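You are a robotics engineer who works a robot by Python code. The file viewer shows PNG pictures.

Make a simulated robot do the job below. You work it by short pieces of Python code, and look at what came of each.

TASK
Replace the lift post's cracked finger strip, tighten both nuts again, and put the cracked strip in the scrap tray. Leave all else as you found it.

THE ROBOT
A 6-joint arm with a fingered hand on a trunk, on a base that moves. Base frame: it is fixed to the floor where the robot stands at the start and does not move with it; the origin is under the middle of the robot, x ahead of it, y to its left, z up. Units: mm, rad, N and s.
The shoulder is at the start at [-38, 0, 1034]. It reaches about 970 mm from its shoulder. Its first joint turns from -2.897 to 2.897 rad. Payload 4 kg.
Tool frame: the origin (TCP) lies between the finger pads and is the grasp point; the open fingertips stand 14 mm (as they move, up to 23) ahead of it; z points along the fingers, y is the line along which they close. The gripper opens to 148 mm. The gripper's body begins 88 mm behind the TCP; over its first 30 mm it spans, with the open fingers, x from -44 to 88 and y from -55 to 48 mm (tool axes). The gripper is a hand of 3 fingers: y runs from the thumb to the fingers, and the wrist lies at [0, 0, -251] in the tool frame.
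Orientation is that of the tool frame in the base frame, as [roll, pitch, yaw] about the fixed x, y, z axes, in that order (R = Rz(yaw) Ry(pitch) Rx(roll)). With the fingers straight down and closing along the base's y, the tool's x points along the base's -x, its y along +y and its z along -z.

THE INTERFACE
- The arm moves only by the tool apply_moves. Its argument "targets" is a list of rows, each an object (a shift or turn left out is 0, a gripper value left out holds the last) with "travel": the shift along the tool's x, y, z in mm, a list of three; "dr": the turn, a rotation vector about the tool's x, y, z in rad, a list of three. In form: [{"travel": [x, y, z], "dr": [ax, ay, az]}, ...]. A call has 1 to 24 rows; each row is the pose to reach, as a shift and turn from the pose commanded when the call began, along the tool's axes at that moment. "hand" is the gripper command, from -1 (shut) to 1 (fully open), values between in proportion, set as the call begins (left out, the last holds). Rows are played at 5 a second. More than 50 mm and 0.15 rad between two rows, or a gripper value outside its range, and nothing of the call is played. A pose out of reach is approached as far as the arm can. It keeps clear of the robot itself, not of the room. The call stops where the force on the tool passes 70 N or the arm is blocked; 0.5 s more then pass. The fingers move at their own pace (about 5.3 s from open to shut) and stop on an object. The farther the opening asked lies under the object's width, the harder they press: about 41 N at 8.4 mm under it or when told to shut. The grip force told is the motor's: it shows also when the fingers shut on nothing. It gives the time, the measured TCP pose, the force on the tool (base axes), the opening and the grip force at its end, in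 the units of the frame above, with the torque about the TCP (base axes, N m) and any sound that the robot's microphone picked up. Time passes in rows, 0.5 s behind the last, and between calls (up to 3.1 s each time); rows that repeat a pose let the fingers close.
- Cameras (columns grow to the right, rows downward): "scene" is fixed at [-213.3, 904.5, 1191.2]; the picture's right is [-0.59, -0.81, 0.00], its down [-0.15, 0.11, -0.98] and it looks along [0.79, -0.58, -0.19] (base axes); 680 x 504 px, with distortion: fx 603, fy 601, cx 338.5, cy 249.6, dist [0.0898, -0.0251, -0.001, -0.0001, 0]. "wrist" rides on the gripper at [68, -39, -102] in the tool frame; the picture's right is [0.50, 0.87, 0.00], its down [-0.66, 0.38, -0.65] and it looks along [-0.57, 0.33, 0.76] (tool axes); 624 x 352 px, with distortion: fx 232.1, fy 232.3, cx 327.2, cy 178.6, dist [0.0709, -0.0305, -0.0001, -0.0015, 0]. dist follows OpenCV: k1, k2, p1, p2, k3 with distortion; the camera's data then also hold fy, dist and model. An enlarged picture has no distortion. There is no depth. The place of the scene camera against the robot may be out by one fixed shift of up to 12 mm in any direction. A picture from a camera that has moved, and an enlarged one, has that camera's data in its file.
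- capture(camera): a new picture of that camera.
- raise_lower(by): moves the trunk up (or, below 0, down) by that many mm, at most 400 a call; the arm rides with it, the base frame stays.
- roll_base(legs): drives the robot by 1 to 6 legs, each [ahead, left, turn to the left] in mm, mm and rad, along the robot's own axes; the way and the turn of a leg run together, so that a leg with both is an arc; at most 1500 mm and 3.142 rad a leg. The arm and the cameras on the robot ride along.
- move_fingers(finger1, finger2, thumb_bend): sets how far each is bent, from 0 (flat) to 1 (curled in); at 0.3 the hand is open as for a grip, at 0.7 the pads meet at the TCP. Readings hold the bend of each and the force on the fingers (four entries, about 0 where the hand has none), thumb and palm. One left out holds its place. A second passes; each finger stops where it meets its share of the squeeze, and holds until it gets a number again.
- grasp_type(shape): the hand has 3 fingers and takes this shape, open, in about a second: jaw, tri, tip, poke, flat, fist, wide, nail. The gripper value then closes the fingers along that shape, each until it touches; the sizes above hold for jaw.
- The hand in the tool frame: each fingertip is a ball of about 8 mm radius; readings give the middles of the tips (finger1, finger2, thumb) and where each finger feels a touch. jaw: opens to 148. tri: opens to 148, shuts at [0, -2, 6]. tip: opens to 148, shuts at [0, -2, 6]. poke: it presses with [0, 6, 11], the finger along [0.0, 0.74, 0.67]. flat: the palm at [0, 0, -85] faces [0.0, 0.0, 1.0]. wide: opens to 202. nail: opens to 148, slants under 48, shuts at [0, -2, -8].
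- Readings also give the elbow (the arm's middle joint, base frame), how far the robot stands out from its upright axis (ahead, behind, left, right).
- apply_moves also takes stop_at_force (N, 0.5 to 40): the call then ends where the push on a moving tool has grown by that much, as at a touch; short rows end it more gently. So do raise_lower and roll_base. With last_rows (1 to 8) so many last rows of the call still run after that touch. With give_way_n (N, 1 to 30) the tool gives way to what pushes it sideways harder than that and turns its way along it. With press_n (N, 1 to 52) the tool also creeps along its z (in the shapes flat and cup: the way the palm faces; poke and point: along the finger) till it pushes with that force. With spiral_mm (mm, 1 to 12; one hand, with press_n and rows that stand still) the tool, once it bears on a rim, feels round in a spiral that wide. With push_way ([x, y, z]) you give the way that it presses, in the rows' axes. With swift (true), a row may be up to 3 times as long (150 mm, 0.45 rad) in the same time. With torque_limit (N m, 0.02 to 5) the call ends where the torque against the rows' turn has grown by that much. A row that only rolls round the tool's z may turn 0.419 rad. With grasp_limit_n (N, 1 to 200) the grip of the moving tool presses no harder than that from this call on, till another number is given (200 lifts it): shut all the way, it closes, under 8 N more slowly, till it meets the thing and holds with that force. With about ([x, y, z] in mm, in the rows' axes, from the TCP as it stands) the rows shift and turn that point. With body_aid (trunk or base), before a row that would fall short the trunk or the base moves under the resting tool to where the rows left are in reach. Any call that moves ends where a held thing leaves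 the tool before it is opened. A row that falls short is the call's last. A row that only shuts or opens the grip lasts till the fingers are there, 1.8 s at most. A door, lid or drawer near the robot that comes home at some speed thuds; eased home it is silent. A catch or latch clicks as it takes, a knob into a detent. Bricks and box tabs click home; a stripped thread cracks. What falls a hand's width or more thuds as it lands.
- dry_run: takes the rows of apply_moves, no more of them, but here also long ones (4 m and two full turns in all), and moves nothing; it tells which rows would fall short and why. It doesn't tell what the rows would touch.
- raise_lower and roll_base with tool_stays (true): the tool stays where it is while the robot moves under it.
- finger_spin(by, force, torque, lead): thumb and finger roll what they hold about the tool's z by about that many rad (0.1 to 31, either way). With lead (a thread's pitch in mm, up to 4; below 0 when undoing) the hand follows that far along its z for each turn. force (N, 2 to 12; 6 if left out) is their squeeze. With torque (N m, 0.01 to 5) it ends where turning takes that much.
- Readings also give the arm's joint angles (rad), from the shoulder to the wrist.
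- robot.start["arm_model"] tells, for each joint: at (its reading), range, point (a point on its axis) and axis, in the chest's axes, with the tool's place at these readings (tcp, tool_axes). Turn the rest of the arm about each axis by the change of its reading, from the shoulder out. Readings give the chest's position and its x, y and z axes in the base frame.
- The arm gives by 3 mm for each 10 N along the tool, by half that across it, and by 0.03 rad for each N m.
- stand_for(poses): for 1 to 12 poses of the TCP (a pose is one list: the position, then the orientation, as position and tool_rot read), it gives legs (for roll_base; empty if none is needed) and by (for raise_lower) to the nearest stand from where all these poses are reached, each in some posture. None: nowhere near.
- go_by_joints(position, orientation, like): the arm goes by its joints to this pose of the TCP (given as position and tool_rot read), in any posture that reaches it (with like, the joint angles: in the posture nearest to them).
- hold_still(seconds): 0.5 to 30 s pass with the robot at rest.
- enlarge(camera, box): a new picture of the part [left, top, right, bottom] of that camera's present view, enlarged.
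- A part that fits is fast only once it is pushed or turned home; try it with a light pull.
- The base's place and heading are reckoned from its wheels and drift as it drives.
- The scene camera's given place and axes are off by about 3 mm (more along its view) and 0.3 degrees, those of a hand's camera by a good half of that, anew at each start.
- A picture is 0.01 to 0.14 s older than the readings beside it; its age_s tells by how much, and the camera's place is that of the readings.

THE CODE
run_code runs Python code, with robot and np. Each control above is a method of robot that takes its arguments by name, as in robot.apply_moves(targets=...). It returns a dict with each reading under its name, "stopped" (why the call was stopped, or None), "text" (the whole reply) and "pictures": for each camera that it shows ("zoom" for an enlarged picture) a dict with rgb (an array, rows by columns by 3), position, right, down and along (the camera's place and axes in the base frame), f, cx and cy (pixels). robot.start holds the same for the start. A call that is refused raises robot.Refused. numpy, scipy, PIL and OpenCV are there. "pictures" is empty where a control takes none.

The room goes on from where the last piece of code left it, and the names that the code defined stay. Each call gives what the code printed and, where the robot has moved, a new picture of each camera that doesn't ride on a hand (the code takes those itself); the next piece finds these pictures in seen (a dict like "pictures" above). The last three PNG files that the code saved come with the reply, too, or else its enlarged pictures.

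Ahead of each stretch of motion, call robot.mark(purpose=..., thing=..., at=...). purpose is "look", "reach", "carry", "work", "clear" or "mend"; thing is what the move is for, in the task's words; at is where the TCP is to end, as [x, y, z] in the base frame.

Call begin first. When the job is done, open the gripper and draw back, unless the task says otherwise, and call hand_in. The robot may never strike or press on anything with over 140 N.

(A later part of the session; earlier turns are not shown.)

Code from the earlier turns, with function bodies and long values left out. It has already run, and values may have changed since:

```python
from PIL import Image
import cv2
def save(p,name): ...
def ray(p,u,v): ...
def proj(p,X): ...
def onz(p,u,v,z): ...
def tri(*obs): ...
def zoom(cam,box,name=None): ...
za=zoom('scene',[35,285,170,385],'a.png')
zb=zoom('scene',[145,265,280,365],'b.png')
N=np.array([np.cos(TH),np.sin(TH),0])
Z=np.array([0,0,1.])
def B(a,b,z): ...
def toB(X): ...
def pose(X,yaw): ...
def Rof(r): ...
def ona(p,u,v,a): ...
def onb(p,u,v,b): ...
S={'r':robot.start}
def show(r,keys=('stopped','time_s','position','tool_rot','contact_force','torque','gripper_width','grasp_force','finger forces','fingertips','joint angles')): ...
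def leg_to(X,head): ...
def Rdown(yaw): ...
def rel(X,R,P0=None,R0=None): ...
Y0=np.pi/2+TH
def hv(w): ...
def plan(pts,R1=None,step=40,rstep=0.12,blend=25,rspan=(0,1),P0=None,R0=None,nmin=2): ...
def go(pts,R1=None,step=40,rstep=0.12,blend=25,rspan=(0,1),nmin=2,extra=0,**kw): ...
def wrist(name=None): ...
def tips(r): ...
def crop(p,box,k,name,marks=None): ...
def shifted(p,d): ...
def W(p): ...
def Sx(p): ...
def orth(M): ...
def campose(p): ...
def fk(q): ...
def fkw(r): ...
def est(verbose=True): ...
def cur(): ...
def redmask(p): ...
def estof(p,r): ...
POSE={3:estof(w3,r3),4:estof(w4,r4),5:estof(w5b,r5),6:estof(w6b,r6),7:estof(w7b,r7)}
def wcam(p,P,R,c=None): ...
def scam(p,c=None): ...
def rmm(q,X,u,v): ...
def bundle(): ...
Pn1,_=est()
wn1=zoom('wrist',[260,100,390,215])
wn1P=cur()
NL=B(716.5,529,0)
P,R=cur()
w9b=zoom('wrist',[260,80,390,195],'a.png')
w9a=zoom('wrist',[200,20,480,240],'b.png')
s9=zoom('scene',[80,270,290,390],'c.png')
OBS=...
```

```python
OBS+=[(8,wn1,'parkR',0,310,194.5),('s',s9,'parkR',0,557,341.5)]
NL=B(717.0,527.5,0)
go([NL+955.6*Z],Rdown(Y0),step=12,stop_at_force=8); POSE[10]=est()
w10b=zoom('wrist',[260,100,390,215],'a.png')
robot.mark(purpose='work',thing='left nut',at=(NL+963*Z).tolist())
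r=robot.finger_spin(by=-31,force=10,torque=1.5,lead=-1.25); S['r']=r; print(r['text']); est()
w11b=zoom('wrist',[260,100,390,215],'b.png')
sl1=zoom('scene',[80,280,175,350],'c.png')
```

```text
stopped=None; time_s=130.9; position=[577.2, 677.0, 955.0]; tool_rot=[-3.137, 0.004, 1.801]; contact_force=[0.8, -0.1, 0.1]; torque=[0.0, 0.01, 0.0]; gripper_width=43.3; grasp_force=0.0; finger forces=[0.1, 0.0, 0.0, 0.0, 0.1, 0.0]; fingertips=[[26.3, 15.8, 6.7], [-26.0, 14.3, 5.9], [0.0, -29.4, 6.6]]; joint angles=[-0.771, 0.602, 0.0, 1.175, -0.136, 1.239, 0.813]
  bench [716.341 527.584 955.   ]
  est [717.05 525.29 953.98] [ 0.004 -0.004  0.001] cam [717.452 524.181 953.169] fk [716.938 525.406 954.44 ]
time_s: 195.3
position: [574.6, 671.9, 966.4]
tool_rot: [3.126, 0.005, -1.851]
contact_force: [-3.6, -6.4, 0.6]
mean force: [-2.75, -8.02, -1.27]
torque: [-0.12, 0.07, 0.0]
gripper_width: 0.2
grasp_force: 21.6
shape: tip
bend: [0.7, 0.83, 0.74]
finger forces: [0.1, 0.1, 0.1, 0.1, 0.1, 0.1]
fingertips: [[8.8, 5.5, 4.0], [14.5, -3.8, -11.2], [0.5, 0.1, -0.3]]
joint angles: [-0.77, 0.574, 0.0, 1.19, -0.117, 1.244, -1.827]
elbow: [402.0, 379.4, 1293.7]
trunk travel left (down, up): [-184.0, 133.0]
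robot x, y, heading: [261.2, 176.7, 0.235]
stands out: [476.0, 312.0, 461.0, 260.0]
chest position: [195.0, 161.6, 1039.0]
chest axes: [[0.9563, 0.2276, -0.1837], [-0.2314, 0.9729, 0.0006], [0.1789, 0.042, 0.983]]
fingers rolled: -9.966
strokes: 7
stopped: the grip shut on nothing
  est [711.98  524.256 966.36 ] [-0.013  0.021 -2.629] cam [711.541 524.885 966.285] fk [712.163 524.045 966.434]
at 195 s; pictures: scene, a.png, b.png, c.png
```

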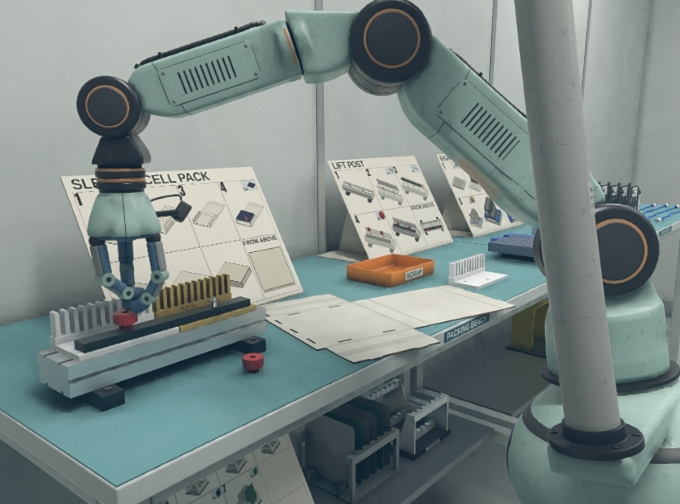

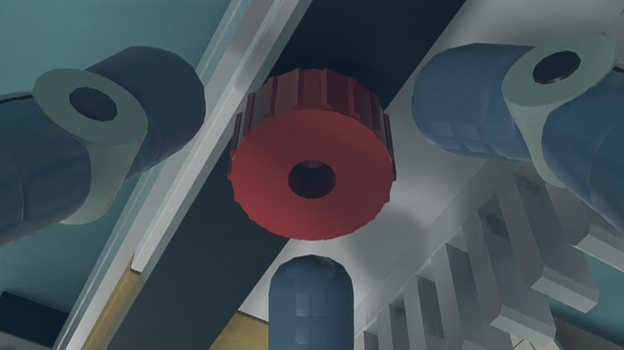

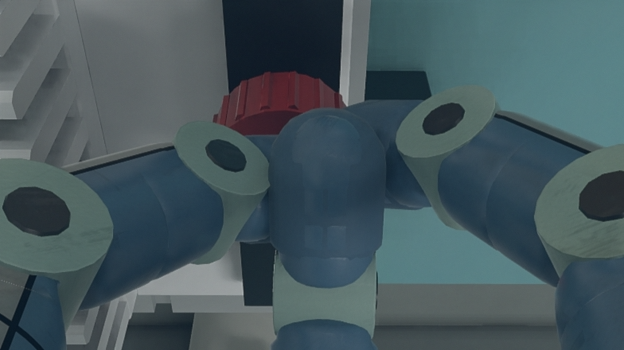

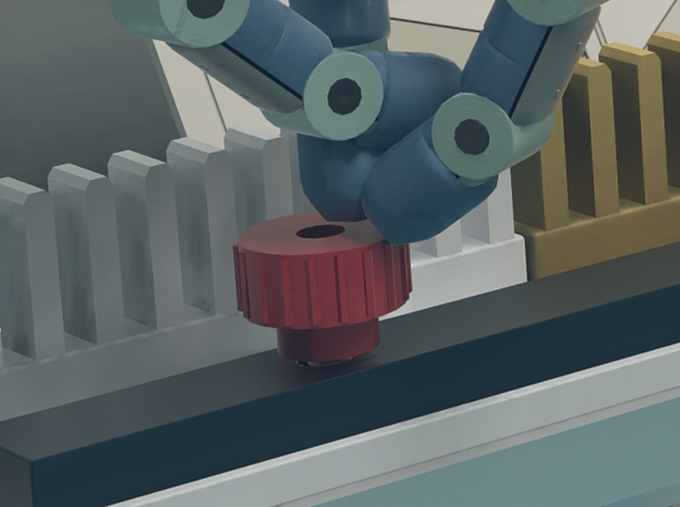

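```python
za2=zoom('scene',[35,285,170,385],'a.png')
d=np.abs(za2['rgb'].astype(int)-za['rgb'].astype(int)).sum(2); Image.fromarray(np.clip(d*2,0,255).astype(np.uint8)).save('b.png')
wrist('c.png')
print(toB(tips(S['r'])))
```

```text
[[703.506 518.265 962.442]
 [709.007 508.568 977.467]
 [712.319 522.819 966.699]]
at 195 s; pictures: a.png, b.png, c.png
```

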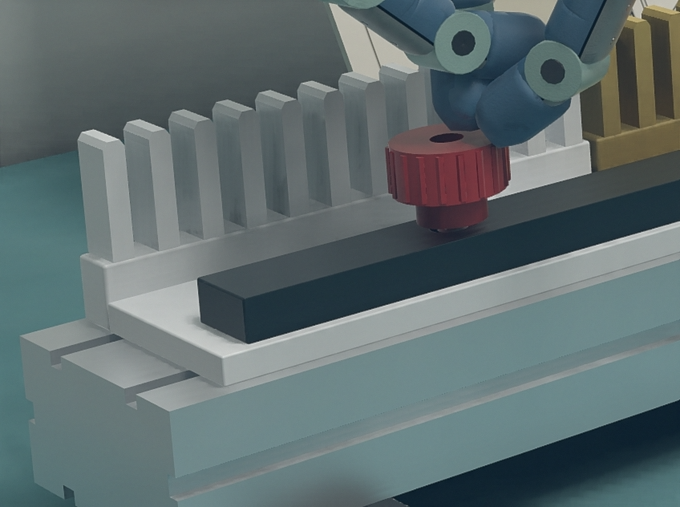

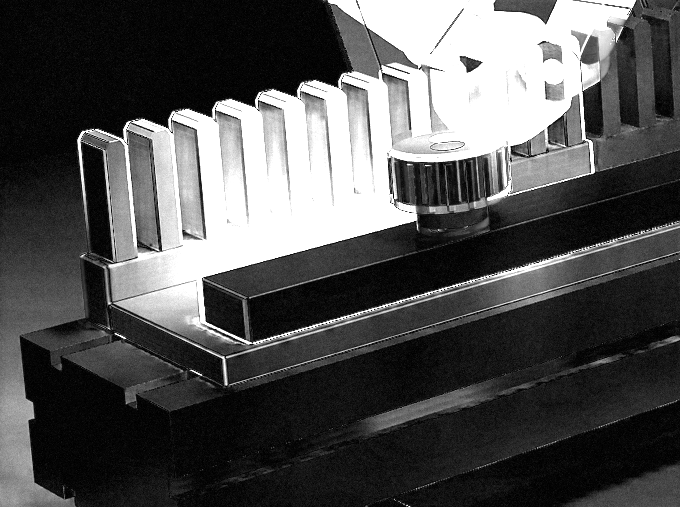

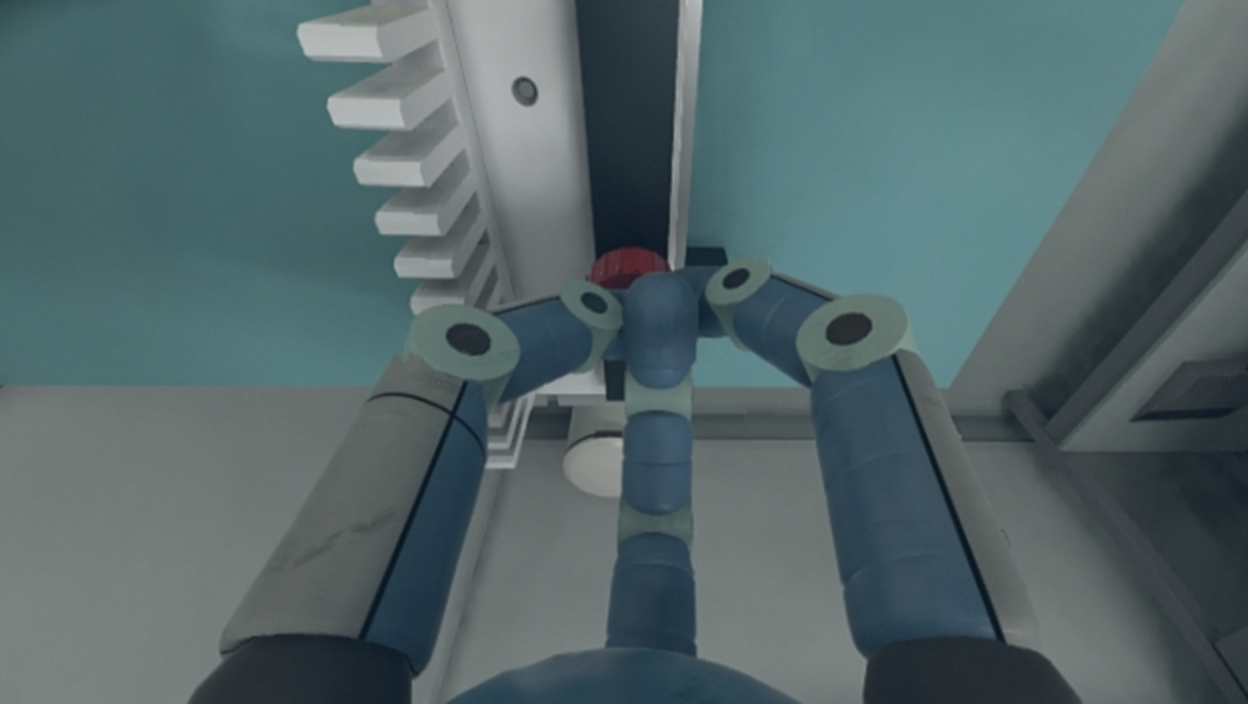

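```python
robot.mark(purpose='mend',thing='left nut',at=(NL+958*Z).tolist())
P,R=cur()
go([P+8*Z,NL+976*Z],Rdown(Y0+2.094),step=4,rstep=.1,blend=5,rspan=(.3,1),hand=hv(38),extra=1); est()
wz=zoom('wrist',[260,80,390,195],'a.png'); POSE[12]=cur(); w12b=wz
sl1=zoom('scene',[80,280,175,350],'c.png')
```

```text
stopped=None; time_s=199.2; position=[579.3, 678.9, 975.8]; tool_rot=[3.14, 0.004, -2.385]; contact_force=[0.6, 0.6, -0.4]; torque=[-0.02, 0.02, 0.0]; gripper_width=38.3; grasp_force=0.1; finger forces=[0.0, 0.0, 0.0, 0.0, 0.0, 0.0]; fingertips=[[23.3, 13.8, 6.0], [-22.8, 13.4, 6.2], [-0.4, -26.6, 5.6]]; joint angles=[-0.778, 0.592, 0.0, 1.131, -0.136, 1.285, -1.286]
  bench [718.819 528.955 975.8  ]
  est [718.694 529.438 975.164] [-0.004 -0.001 -2.097] cam [718.73  530.311 974.264] fk [718.576 528.591 975.958]
at 199 s; pictures: scene, a.png, c.png
```

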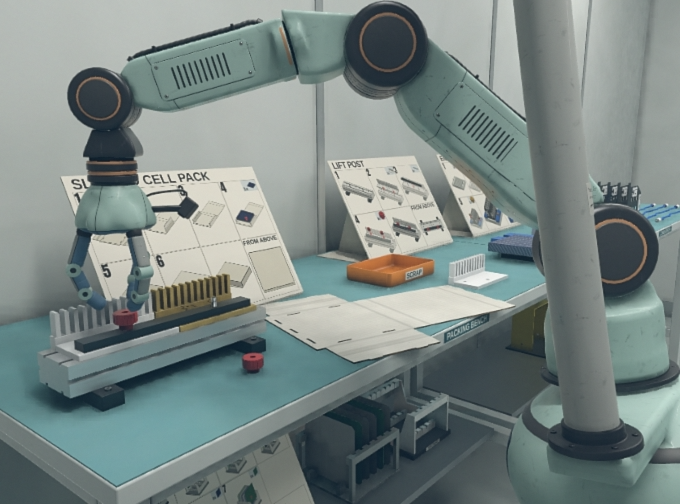

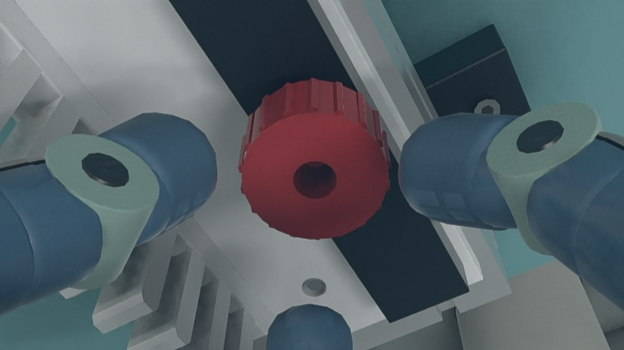

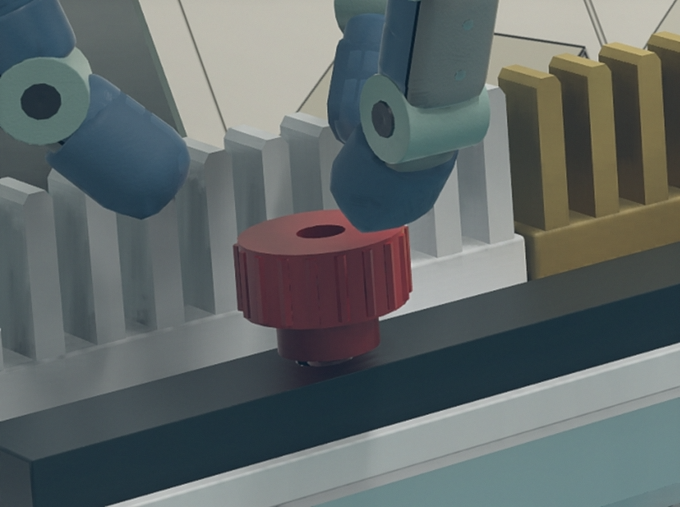

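```python
OBS+=[(10,w10b,'nutL',0,312,179.5),(12,w12b,'nutL',1.6,315,180),('s',sl1,'nutL',1.6,320.5,231.5)]
PT=bundle()
NL=PT['nutL']*[1,1,0]
go([NL-0.5*N+958*Z],Rdown(Y0+2.094),step=8,stop_at_force=8); est()
w13b=zoom('wrist',[260,100,390,215],'a.png'); POSE[13]=cur()
sl1=zoom('scene',[80,280,175,350],'c.png')
```

```text
cost 26.95708107989287 55 {'w': array([-0.215,  2.355, -0.83 , -0.002, -0.001,  0.001]), 's': array([-4.093,  7.614,  0.235, -0.003,  0.001,  0.005])}
[[ 0.541  0.259  0.253]
 [ 0.154  0.323 -0.634]
 [-0.183 -0.355  0.372]
 [-0.034  0.411  0.056]
 [-0.116 -0.266  0.017]
 [-0.008 -0.008 -0.009]
 [-0.425 -0.387  0.089]
 [-0.037  0.128 -0.088]
 [ 0.125 -0.135 -0.057]]
barBL [728.916 590.225 931.298]
barBR [727.427 321.291 931.458]
barFR [703.649 320.736 931.064]
nutL [716.594 527.728 953.986]
nutR [715.872 383.724 953.551]
parkR [624.384 389.948 873.781]
pinL [744.93  433.655 919.711]
pinR [744.586 333.567 919.321]
pinW [745.197 477.254 919.635]
screw [682.429 335.838 874.443]
toothL [769.966 449.3   961.922]
toothR [767.946 317.569 961.913]
stopped=None; time_s=200.4; position=[577.0, 676.8, 959.4]; tool_rot=[3.14, 0.004, -2.391]; contact_force=[-0.4, 0.1, -0.2]; torque=[0.01, 0.01, 0.0]; gripper_width=38.3; grasp_force=0.1; finger forces=[0.0, 0.0, 0.0, 0.0, 0.0, 0.0]; fingertips=[[23.3, 13.8, 6.0], [-22.8, 13.4, 6.2], [-0.4, -26.6, 5.6]]; joint angles=[-0.775, 0.592, 0.0, 1.18, -0.138, 1.237, -1.276]
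  bench [716.101 527.434 959.4  ]
  est [716.25  527.307 958.987] [-0.003 -0.002 -2.091] cam [716.708 528.028 958.655] fk [715.747 526.307 959.177]
at 200 s; pictures: scene, a.png, c.png
```

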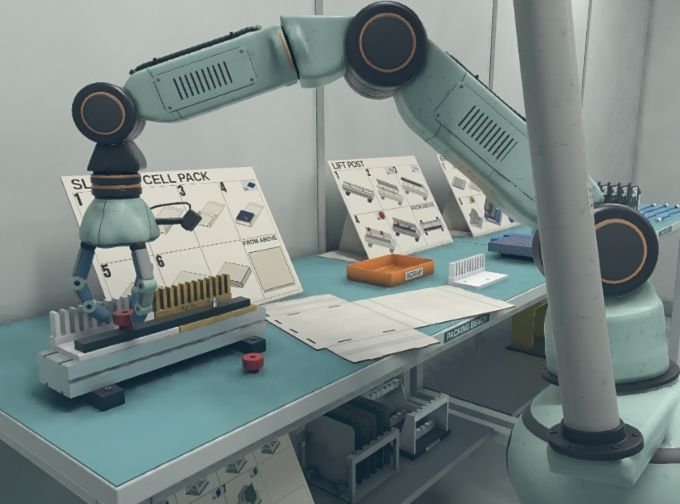

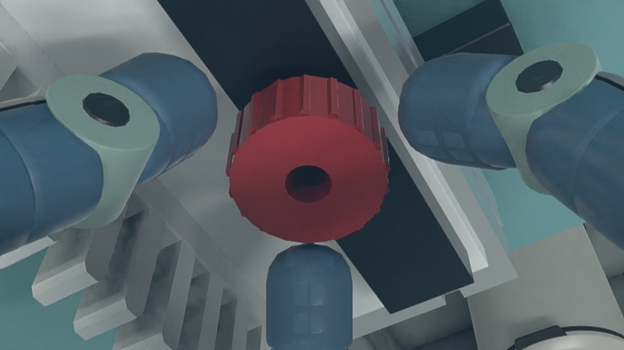

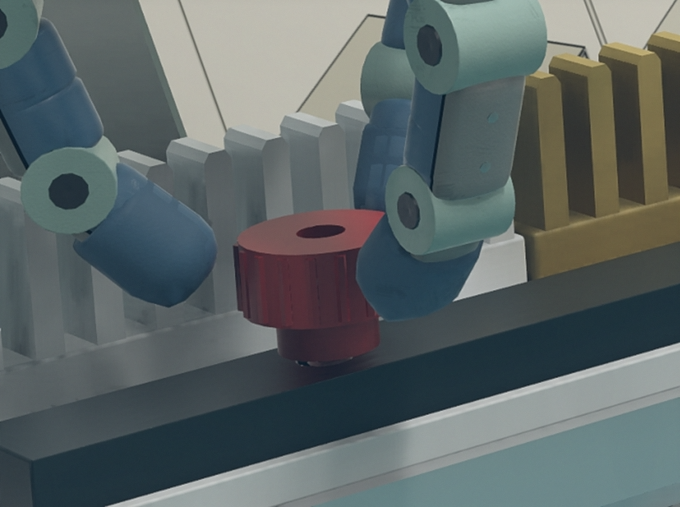

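```python
robot.mark(purpose='work',thing='left nut',at=(NL+963*Z).tolist())
def spin(**kw):
    r=robot.finger_spin(**kw); S['r']=r
    print(' | '.join(l for l in r['text'].split('\n') if l.split(':')[0] not in ('elbow','trunk travel left (down, up)','robot x, y, heading','stands out','chest position','chest axes','shape','bend'))); est(); return r
r=spin(by=-6.28,force=6,lead=-1.25)
wz=zoom('wrist',[260,100,390,215],'a.png')
sl2=zoom('scene',[80,280,175,350],'c.png')
```

```text
time_s: 226.8 | position: [577.6, 677.7, 959.8] | tool_rot: [3.134, 0.004, -2.395] | contact_force: [0.0, -0.6, -0.6] | mean force: [0.06, 0.0, -0.61] | torque: [0.0, -0.04, 0.02] | gripper_width: 33.4 | grasp_force: 0.2 | finger forces: [0.1, 0.0, 0.1, 0.1, 0.0, 0.0] | fingertips: [[20.7, 12.0, 6.7], [-22.6, 11.8, 5.6], [0.0, -25.6, 5.7]] | joint angles: [-0.773, 0.593, 0.0, 1.176, -0.131, 1.236, -1.276] | fingers rolled: -6.283 | strokes: 3
  est [716.602 527.747 959.221] [-0.008  0.004 -2.087] cam [716.569 527.76  958.539] fk [716.479 527.487 959.767]
at 227 s; pictures: scene, a.png, c.png
```

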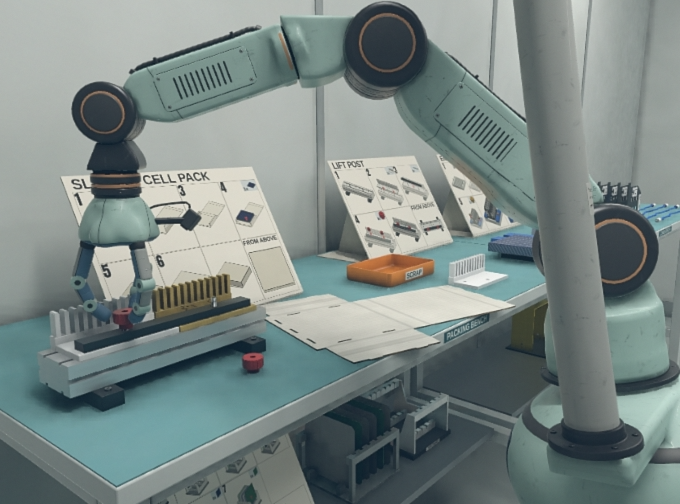

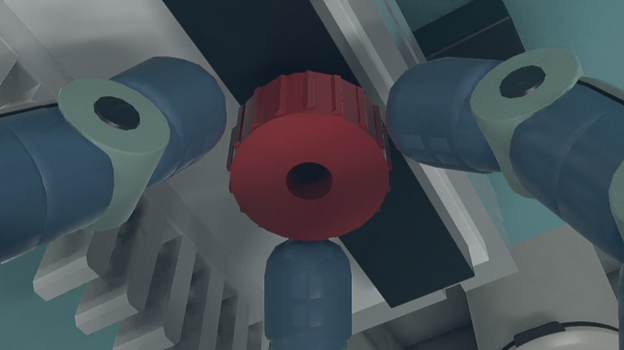

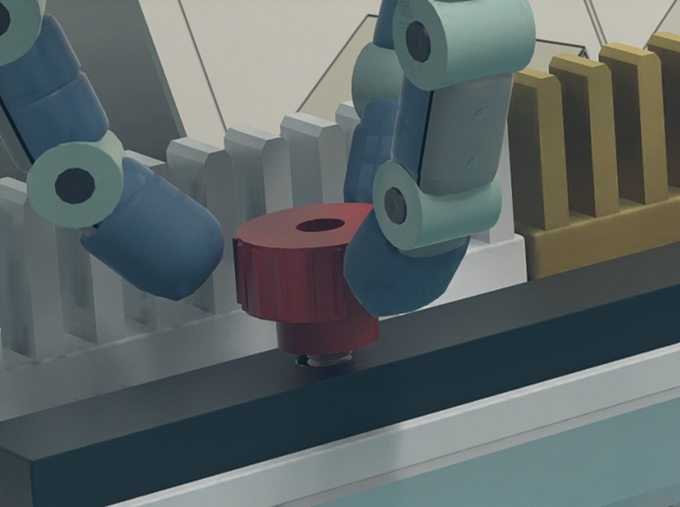

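```python
r=spin(by=-15.7,force=6,lead=-1.25)
wz=zoom('wrist',[260,100,390,215],'a.png')
sl2=zoom('scene',[80,280,175,350],'c.png')
```

```text
time_s: 264.8 | position: [576.5, 678.2, 965.2] | tool_rot: [3.136, 0.003, -0.995] | contact_force: [0.4, 0.4, 0.4] | torque: [0.01, -0.01, 0.04] | gripper_width: 27.5 | grasp_force: 4.3 | finger forces: [3.4, 3.4, 0.0, 0.0, 3.4, 0.1] | fingertips: [[18.3, 9.8, 6.0], [-17.4, 10.0, 4.5], [-1.1, -22.2, 5.0]] | touch: [[13.3, 7.1, 6.4], [-11.5, 7.1, 5.0], [-0.6, -14.8, 5.1]] | joint angles: [-0.775, 0.593, 0.0, 1.159, -0.129, 1.262, -2.681] | fingers rolled: -10.821 | strokes: 4 | stopped: it has come off its thread and is still held
  est [716.23  527.922 965.515] [ 0.004 -0.008  2.794] cam [717.119 527.978 965.555] fk [715.257 527.284 965.645]
at 265 s; pictures: scene, a.png, c.png
```

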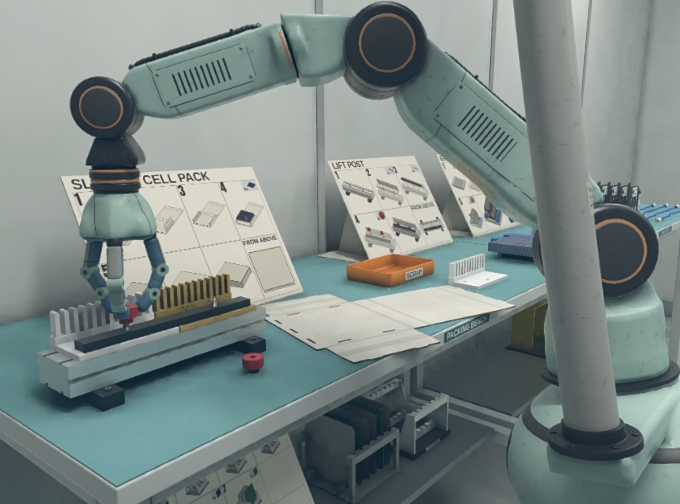

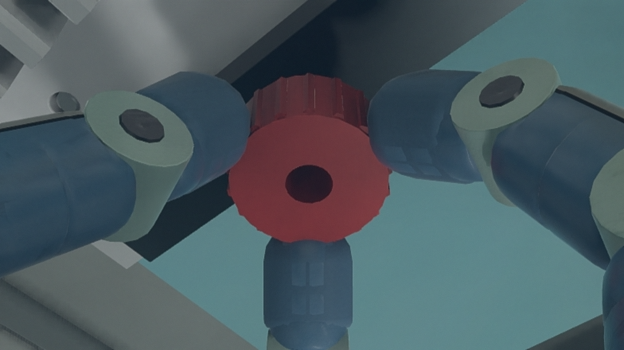

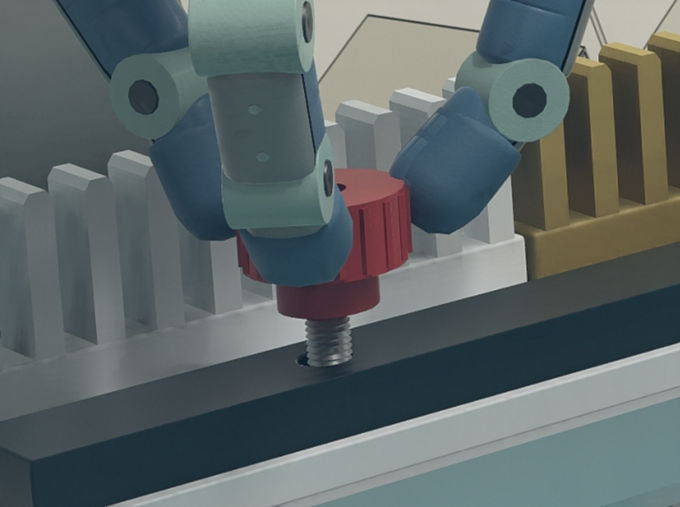

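```python
PL=B(625,524,0)
robot.mark(purpose='carry',thing='left nut',at=(PL+875*Z).tolist())
P,R=cur()
go([P+26*Z,PL+985*Z,PL+881*Z],Rdown(Y0+1.75),step=25,rstep=.145,blend=30,rspan=(.06,.95),grasp_limit_n=12); est()
P,R=cur()
r=go([P-11*Z],step=2,stop_at_force=3); Pn2,_=est()
sp=zoom('scene',[120,340,220,415],'a.png')
```

```text
stopped=None; time_s=268.5; position=[488.0, 653.0, 881.2]; tool_rot=[-3.139, -0.002, -2.729]; contact_force=[0.1, -0.2, -0.4]; torque=[0.01, 0.01, 0.0]; gripper_width=27.4; grasp_force=12.7; finger forces=[10.1, 9.5, 0.0, 0.0, 10.1, 0.0]; fingertips=[[16.2, 10.1, 5.0], [-16.3, 9.4, 5.2], [0.4, -20.2, 4.7]]; joint angles=[-0.873, 0.515, 0.0, 1.59, -0.178, 0.927, -0.778]
  bench [624.019 524.551 881.2  ]
  est [623.804 524.967 881.041] [ 0.003 -0.    -1.754] cam [624.35  525.852 881.008] fk [622.98  524.065 880.993]
stopped=stopped in row 7: the force on the tool changed by as much as was asked; the commanded pose now lies on the row's line, as far along as the tool got; time_s=270.3; position=[489.4, 653.8, 874.0]; tool_rot=[-3.14, 0.0, -2.725]; contact_force=[0.5, 0.3, 1.0]; torque=[-0.03, -0.01, 0.04]; gripper_width=27.4; grasp_force=12.4; finger forces=[10.4, 9.9, 0.0, 0.0, 10.3, 0.0]; fingertips=[[16.2, 10.1, 5.0], [-16.3, 9.4, 5.2], [0.4, -20.2, 4.7]]; joint angles=[-0.869, 0.525, 0.0, 1.592, -0.18, 0.915, -0.78]
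  bench [625.564 525.011 874.   ]
  est [625.057 524.653 874.472] [ 0.002 -0.001 -1.755] cam [625.335 525.379 874.539] fk [624.41  523.515 874.657]
at 270 s; pictures: scene, a.png
```

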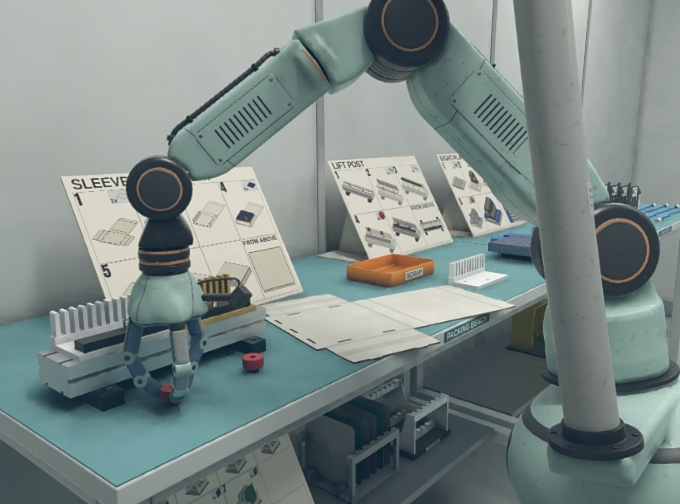

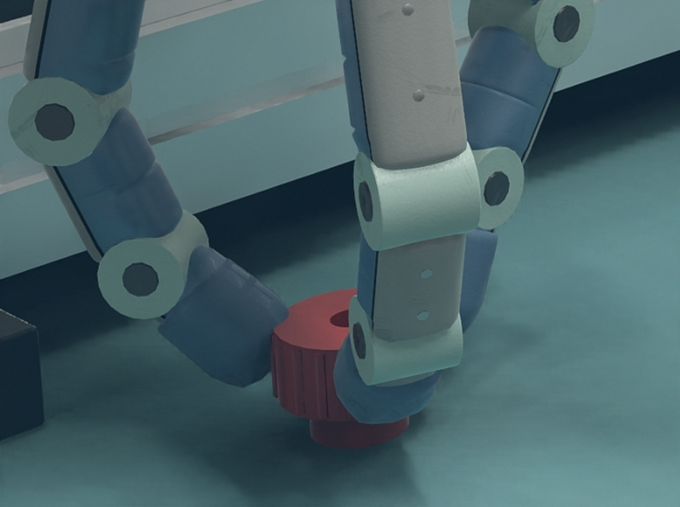

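```python
robot.mark(purpose='clear',thing='left nut',at=(Pn2+40*Z).tolist())
show(robot.apply_moves(targets=[{}],hand=hv(52)))
wn2=zoom('wrist',[260,100,390,215],'c.png'); POSE[14]=cur()
YB=Y0-0.005
GB=B(722.6,455.7,0)
robot.mark(purpose='reach',thing='clamp bar',at=(GB+934.5*Z).tolist())
P,R=cur()
r=go([P*[1,1,0]+990*Z,GB+990*Z,GB+972*Z],Rdown(YB),step=28,rstep=.145,blend=35,rspan=(.1,.92)); POSE[15]=est()
w15a=zoom('wrist',[200,0,480,220],'a.png')
s15=zoom('scene',[105,260,235,345],'b.png')
```

```text
stopped=None; time_s=271.5; position=[489.4, 653.8, 873.6]; tool_rot=[-3.14, -0.001, -2.725]; contact_force=[0.5, -1.0, 0.1]; torque=[0.01, -0.01, -0.02]; gripper_width=53.8; grasp_force=0.0; finger forces=[0.0, 0.0, 0.0, 0.0, 0.1, 0.0]; fingertips=[[29.8, 17.0, 5.2], [-28.5, 16.9, 4.8], [0.2, -34.3, 4.9]]; joint angles=[-0.869, 0.525, 0.0, 1.592, -0.18, 0.913, -0.782]
  bench [625.564 525.011 873.6  ]
stopped=None; time_s=275.7; position=[601.0, 607.9, 971.6]; tool_rot=[-3.141, 0.001, 1.792]; contact_force=[0.5, 0.5, -0.5]; torque=[0.01, 0.03, 0.0]; gripper_width=53.9; grasp_force=0.1; finger forces=[0.0, 0.0, 0.0, 0.0, 0.0, 0.0]; fingertips=[[29.8, 17.0, 5.2], [-28.5, 16.9, 4.8], [0.2, -34.3, 4.9]]; joint angles=[-0.674, 0.452, 0.0, 1.37, -0.126, 1.176, 0.724]
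  bench [723.761 454.877 971.6  ]
  est [723.27  454.103 971.303] [-0.001  0.     0.008] cam [723.702 454.056 970.924] fk [722.435 453.721 971.622]
at 276 s; pictures: scene, c.png, a.png, b.png
```

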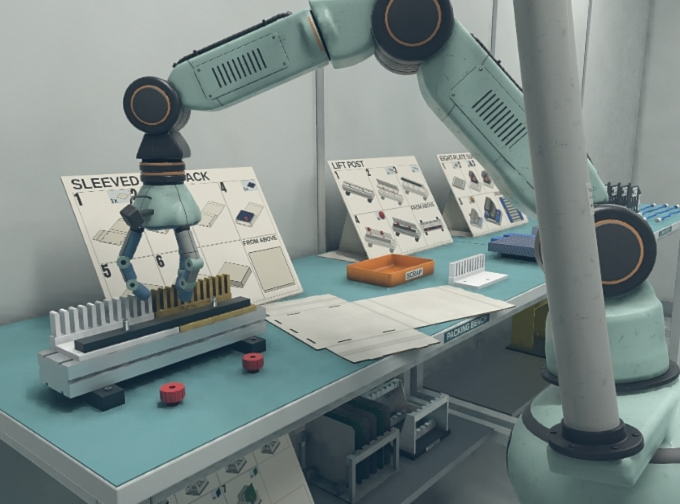

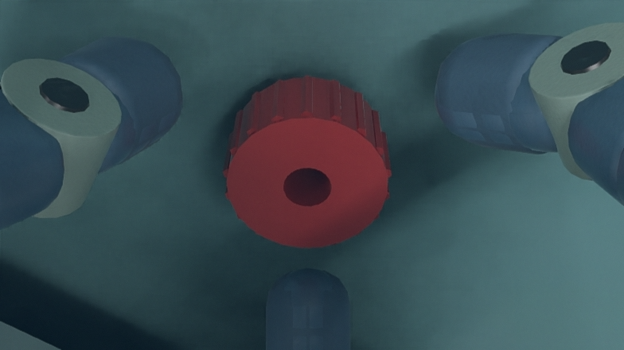

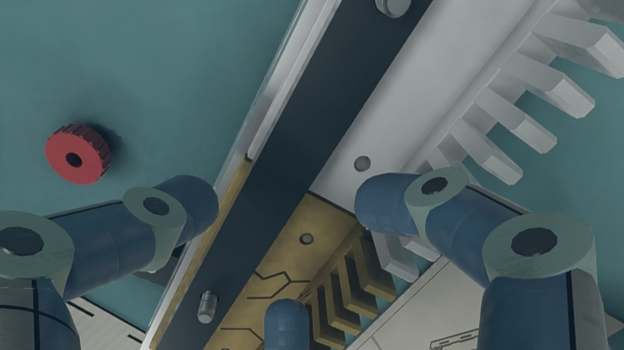

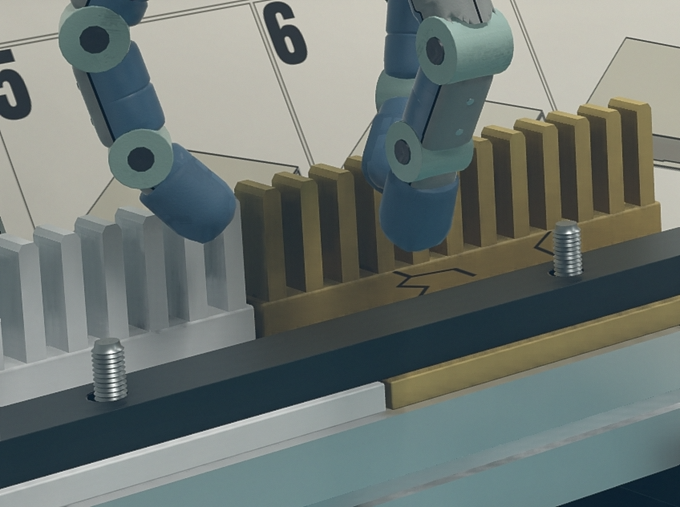

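```python
OBS+=[(14,wn2,'parkL',0,307,187),(15,w15a,'parkR',0,73.5,159.5),(15,w15a,'pinL',0,306.5,238.5),(15,w15a,'studR',0,204.5,318.5),('s',s15,'studR',0,566,223),(15,w15a,'studL',0,398,5),('s',s15,'studL',0,107,341)]
spk=zoom('scene',[150,340,275,415],'a.png')
q=wcam(w15a,*POSE[15])
def overlay(q,segs,name,k=2,pts=None):
    im=cv2.resize(q['rgb'],None,fx=k,fy=k,interpolation=cv2.INTER_CUBIC).copy()
    for a,b in segs:
        uv=proj(q,np.linspace(a,b,30)); uv=((uv+.5)*k-.5)
        for p in uv:
            if np.all(np.abs(p)<5000): cv2.circle(im,(int(round(p[0])),int(round(p[1]))),1,(255,255,0),-1)
    if pts is not None:
        for p in (proj(q,pts)+.5)*k-.5: cv2.drawMarker(im,(int(round(p[0])),int(round(p[1]))),(255,0,0),cv2.MARKER_CROSS,9,1)
    Image.fromarray(im).save(name)
segs=[(B(703.7,321,931.3),B(705,590,931.3)),(B(727.5,321,931.3),B(728.9,590,931.3)),(B(762,321,919.5),B(763.4,590,919.5)),(B(764,321,961),B(765.4,590,961))]
overlay(q,segs,'b.png',pts=[PT['nutR']-7.6*Z,PT['nutL']-8*Z,PT['pinL'],PT['pinW'],PT['parkR']])
for uv in [(308,191),(432,0),(212,340),(256,159),(340,0)]: print(toB(onz(q,*uv,931.3)))
for uv in [(510,184),(542,153),(580,118)]: print(toB(onz(q,*uv,962)))
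for uv in [(495,174),(527,144),(563,108)]: print(toB(onz(q,*uv,962)))
```

```text
[729.146 461.349 931.3  ]
[729.086 533.927 931.3  ]
[729.6   354.269 931.3  ]
[704.544 463.045 931.3  ]
[704.867 520.217 931.3  ]
[774.861 508.238 962.   ]
[774.971 519.895 962.   ]
[775.543 531.875 962.   ]
[767.993 508.237 962.   ]
[768.721 519.492 962.   ]
[768.918 531.212 962.   ]
at 276 s; pictures: a.png, b.png
```

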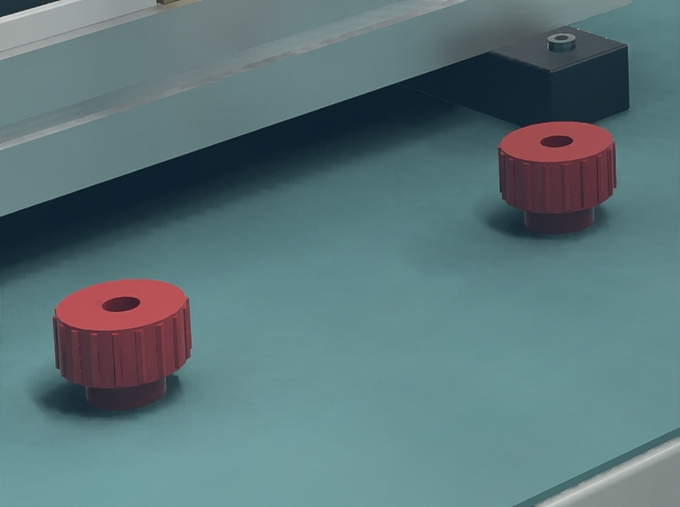

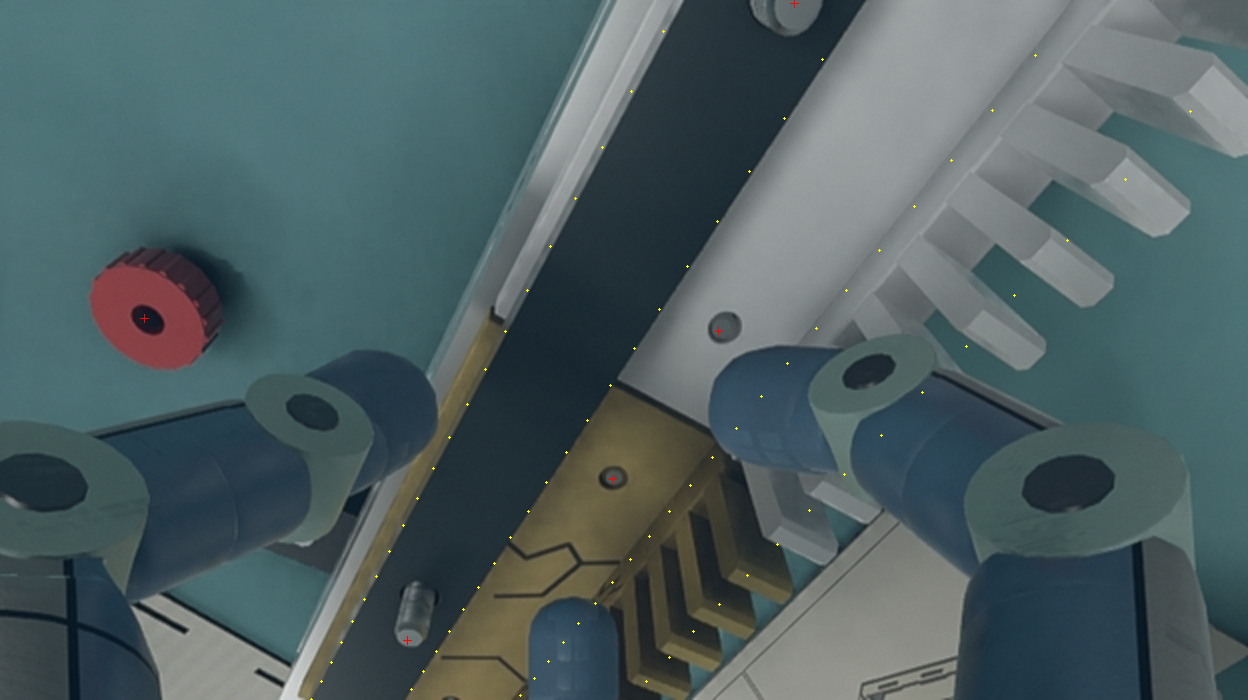

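```python
OBS+=[('s',spk,'parkL',0,121,304),('s',spk,'parkR',0,557,141.5)]
GB=B(723.4,456.5,0)
r=go([GB+934.6*Z],Rdown(YB),step=10,stop_at_force=5); est()
s16=zoom('scene',[105,270,235,355],'b.png')
w16a=zoom('wrist',[230,60,430,230],'a.png')
```

```text
stopped=None; time_s=277.7; position=[598.7, 609.6, 934.7]; tool_rot=[3.141, -0.001, 1.792]; contact_force=[-0.2, -0.6, -1.3]; torque=[0.01, 0.01, 0.01]; gripper_width=53.9; grasp_force=0.0; finger forces=[0.1, 0.0, 0.0, 0.0, 0.1, 0.0]; fingertips=[[29.8, 17.0, 5.2], [-28.5, 16.9, 4.8], [0.2, -34.3, 4.9]]; joint angles=[-0.67, 0.487, 0.0, 1.421, -0.129, 1.091, 0.733]
  bench [721.909 457.057 934.7  ]
  est [721.811 455.73  934.602] [-0.001  0.001  0.008] cam [722.424 455.225 934.487] fk [720.967 455.621 934.694]
at 278 s; pictures: scene, b.png, a.png
```

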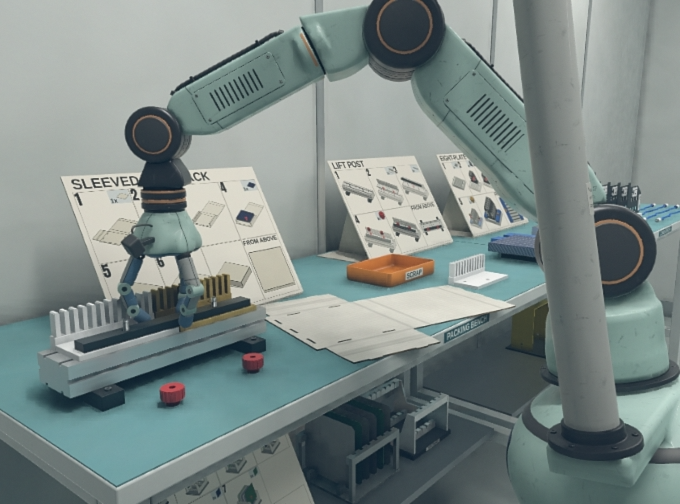

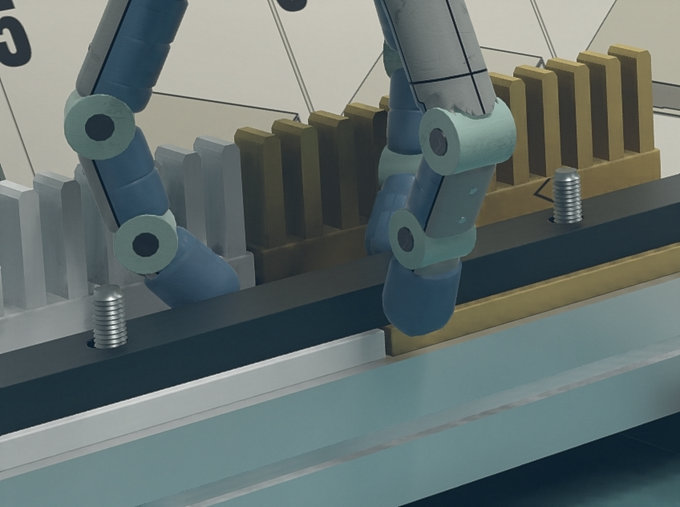

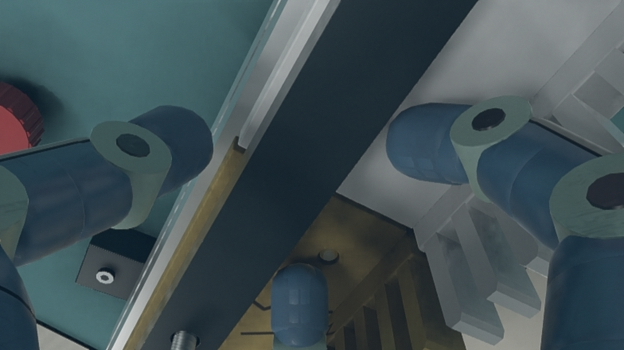

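```python
row=dict(travel=[0.6,1.0,1.2])
r=robot.apply_moves(targets=[row]*8,hand=-1,grasp_limit_n=20); show(r); print(r.get('touch'),r.get('mean force')); POSE[17]=est()
s17=zoom('scene',[105,270,235,355],'b.png')
w17a=zoom('wrist',[230,60,430,230],'a.png')
w17=wrist('c.png')
```

```text
stopped=None; time_s=279.6; position=[600.4, 609.5, 933.7]; tool_rot=[3.141, 0.001, 1.792]; contact_force=[0.5, 0.3, -0.6]; torque=[-0.02, 0.01, -0.02]; gripper_width=27.2; grasp_force=20.1; finger forces=[13.1, 14.3, 0.1, 0.0, 19.4, 0.1]; fingertips=[[6.4, 9.5, 2.1], [-6.5, 10.1, 2.4], [0.0, -24.2, 6.2]]; joint angles=[-0.668, 0.492, 0.0, 1.415, -0.129, 1.091, 0.731]
  bench [723.542 456.572 933.7  ]
[[3.9, 5.5, 3.8], [-3.7, 6.3, 4.0], [0.4, -20.5, 6.2]] [0.28, -0.27, 0.14]
  est [723.403 456.494 933.91 ] [-0.001  0.     0.008] cam [723.681 456.964 934.217] fk [722.966 455.846 933.634]
at 280 s; pictures: scene, b.png, a.png, c.png
```

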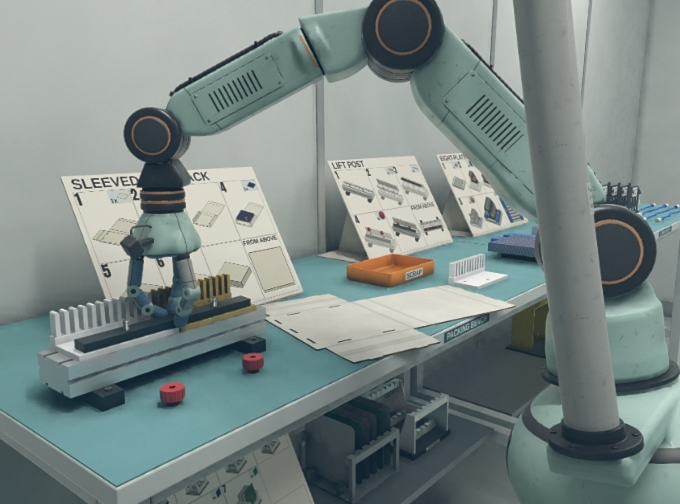

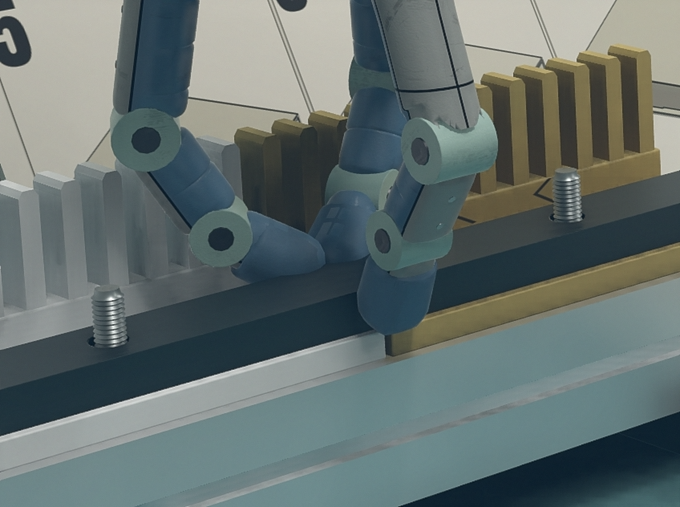

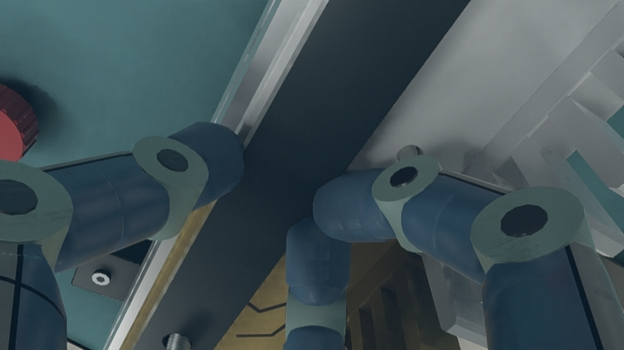

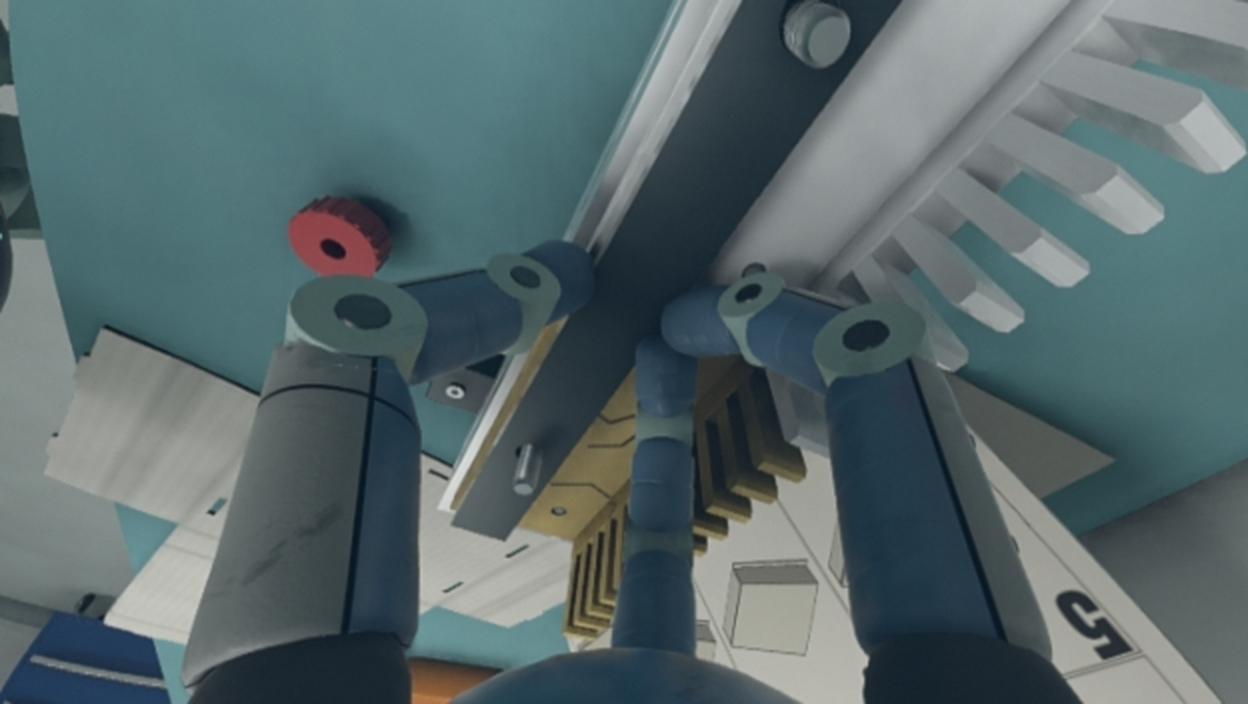

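```python
PBp=B(563,456,0)
robot.mark(purpose='carry',thing='clamp bar',at=(PBp+866*Z).tolist())
P,R=cur()
r=go([P+8*Z],step=3,stop_at_force=15,extra=2); print(r.get('touch'),r.get('mean force')); est()
s18=zoom('scene',[60,270,270,370],'b.png')
w18=wrist('c.png')
```

```text
stopped=None; time_s=281.0; position=[600.2, 609.2, 942.4]; tool_rot=[3.141, 0.001, 1.792]; contact_force=[-0.3, -0.2, -2.1]; torque=[-0.01, 0.01, 0.02]; gripper_width=27.1; grasp_force=19.5; finger forces=[13.5, 14.4, 0.0, 0.0, 19.6, 0.1]; fingertips=[[6.4, 9.5, 2.1], [-6.5, 10.1, 2.4], [0.0, -24.8, 6.0]]; joint angles=[-0.67, 0.483, 0.0, 1.405, -0.129, 1.11, 0.731]
  bench [723.278 456.325 942.4  ]
[[3.7, 6.4, 3.5], [-3.9, 6.2, 3.9], [-0.2, -20.0, 7.1]] [0.17, -0.03, -1.78]
  est [723.655 455.856 942.202] [-0.002  0.     0.008] cam [724.4   455.768 942.155] fk [722.912 455.699 942.149]
at 281 s; pictures: scene, b.png, c.png
```

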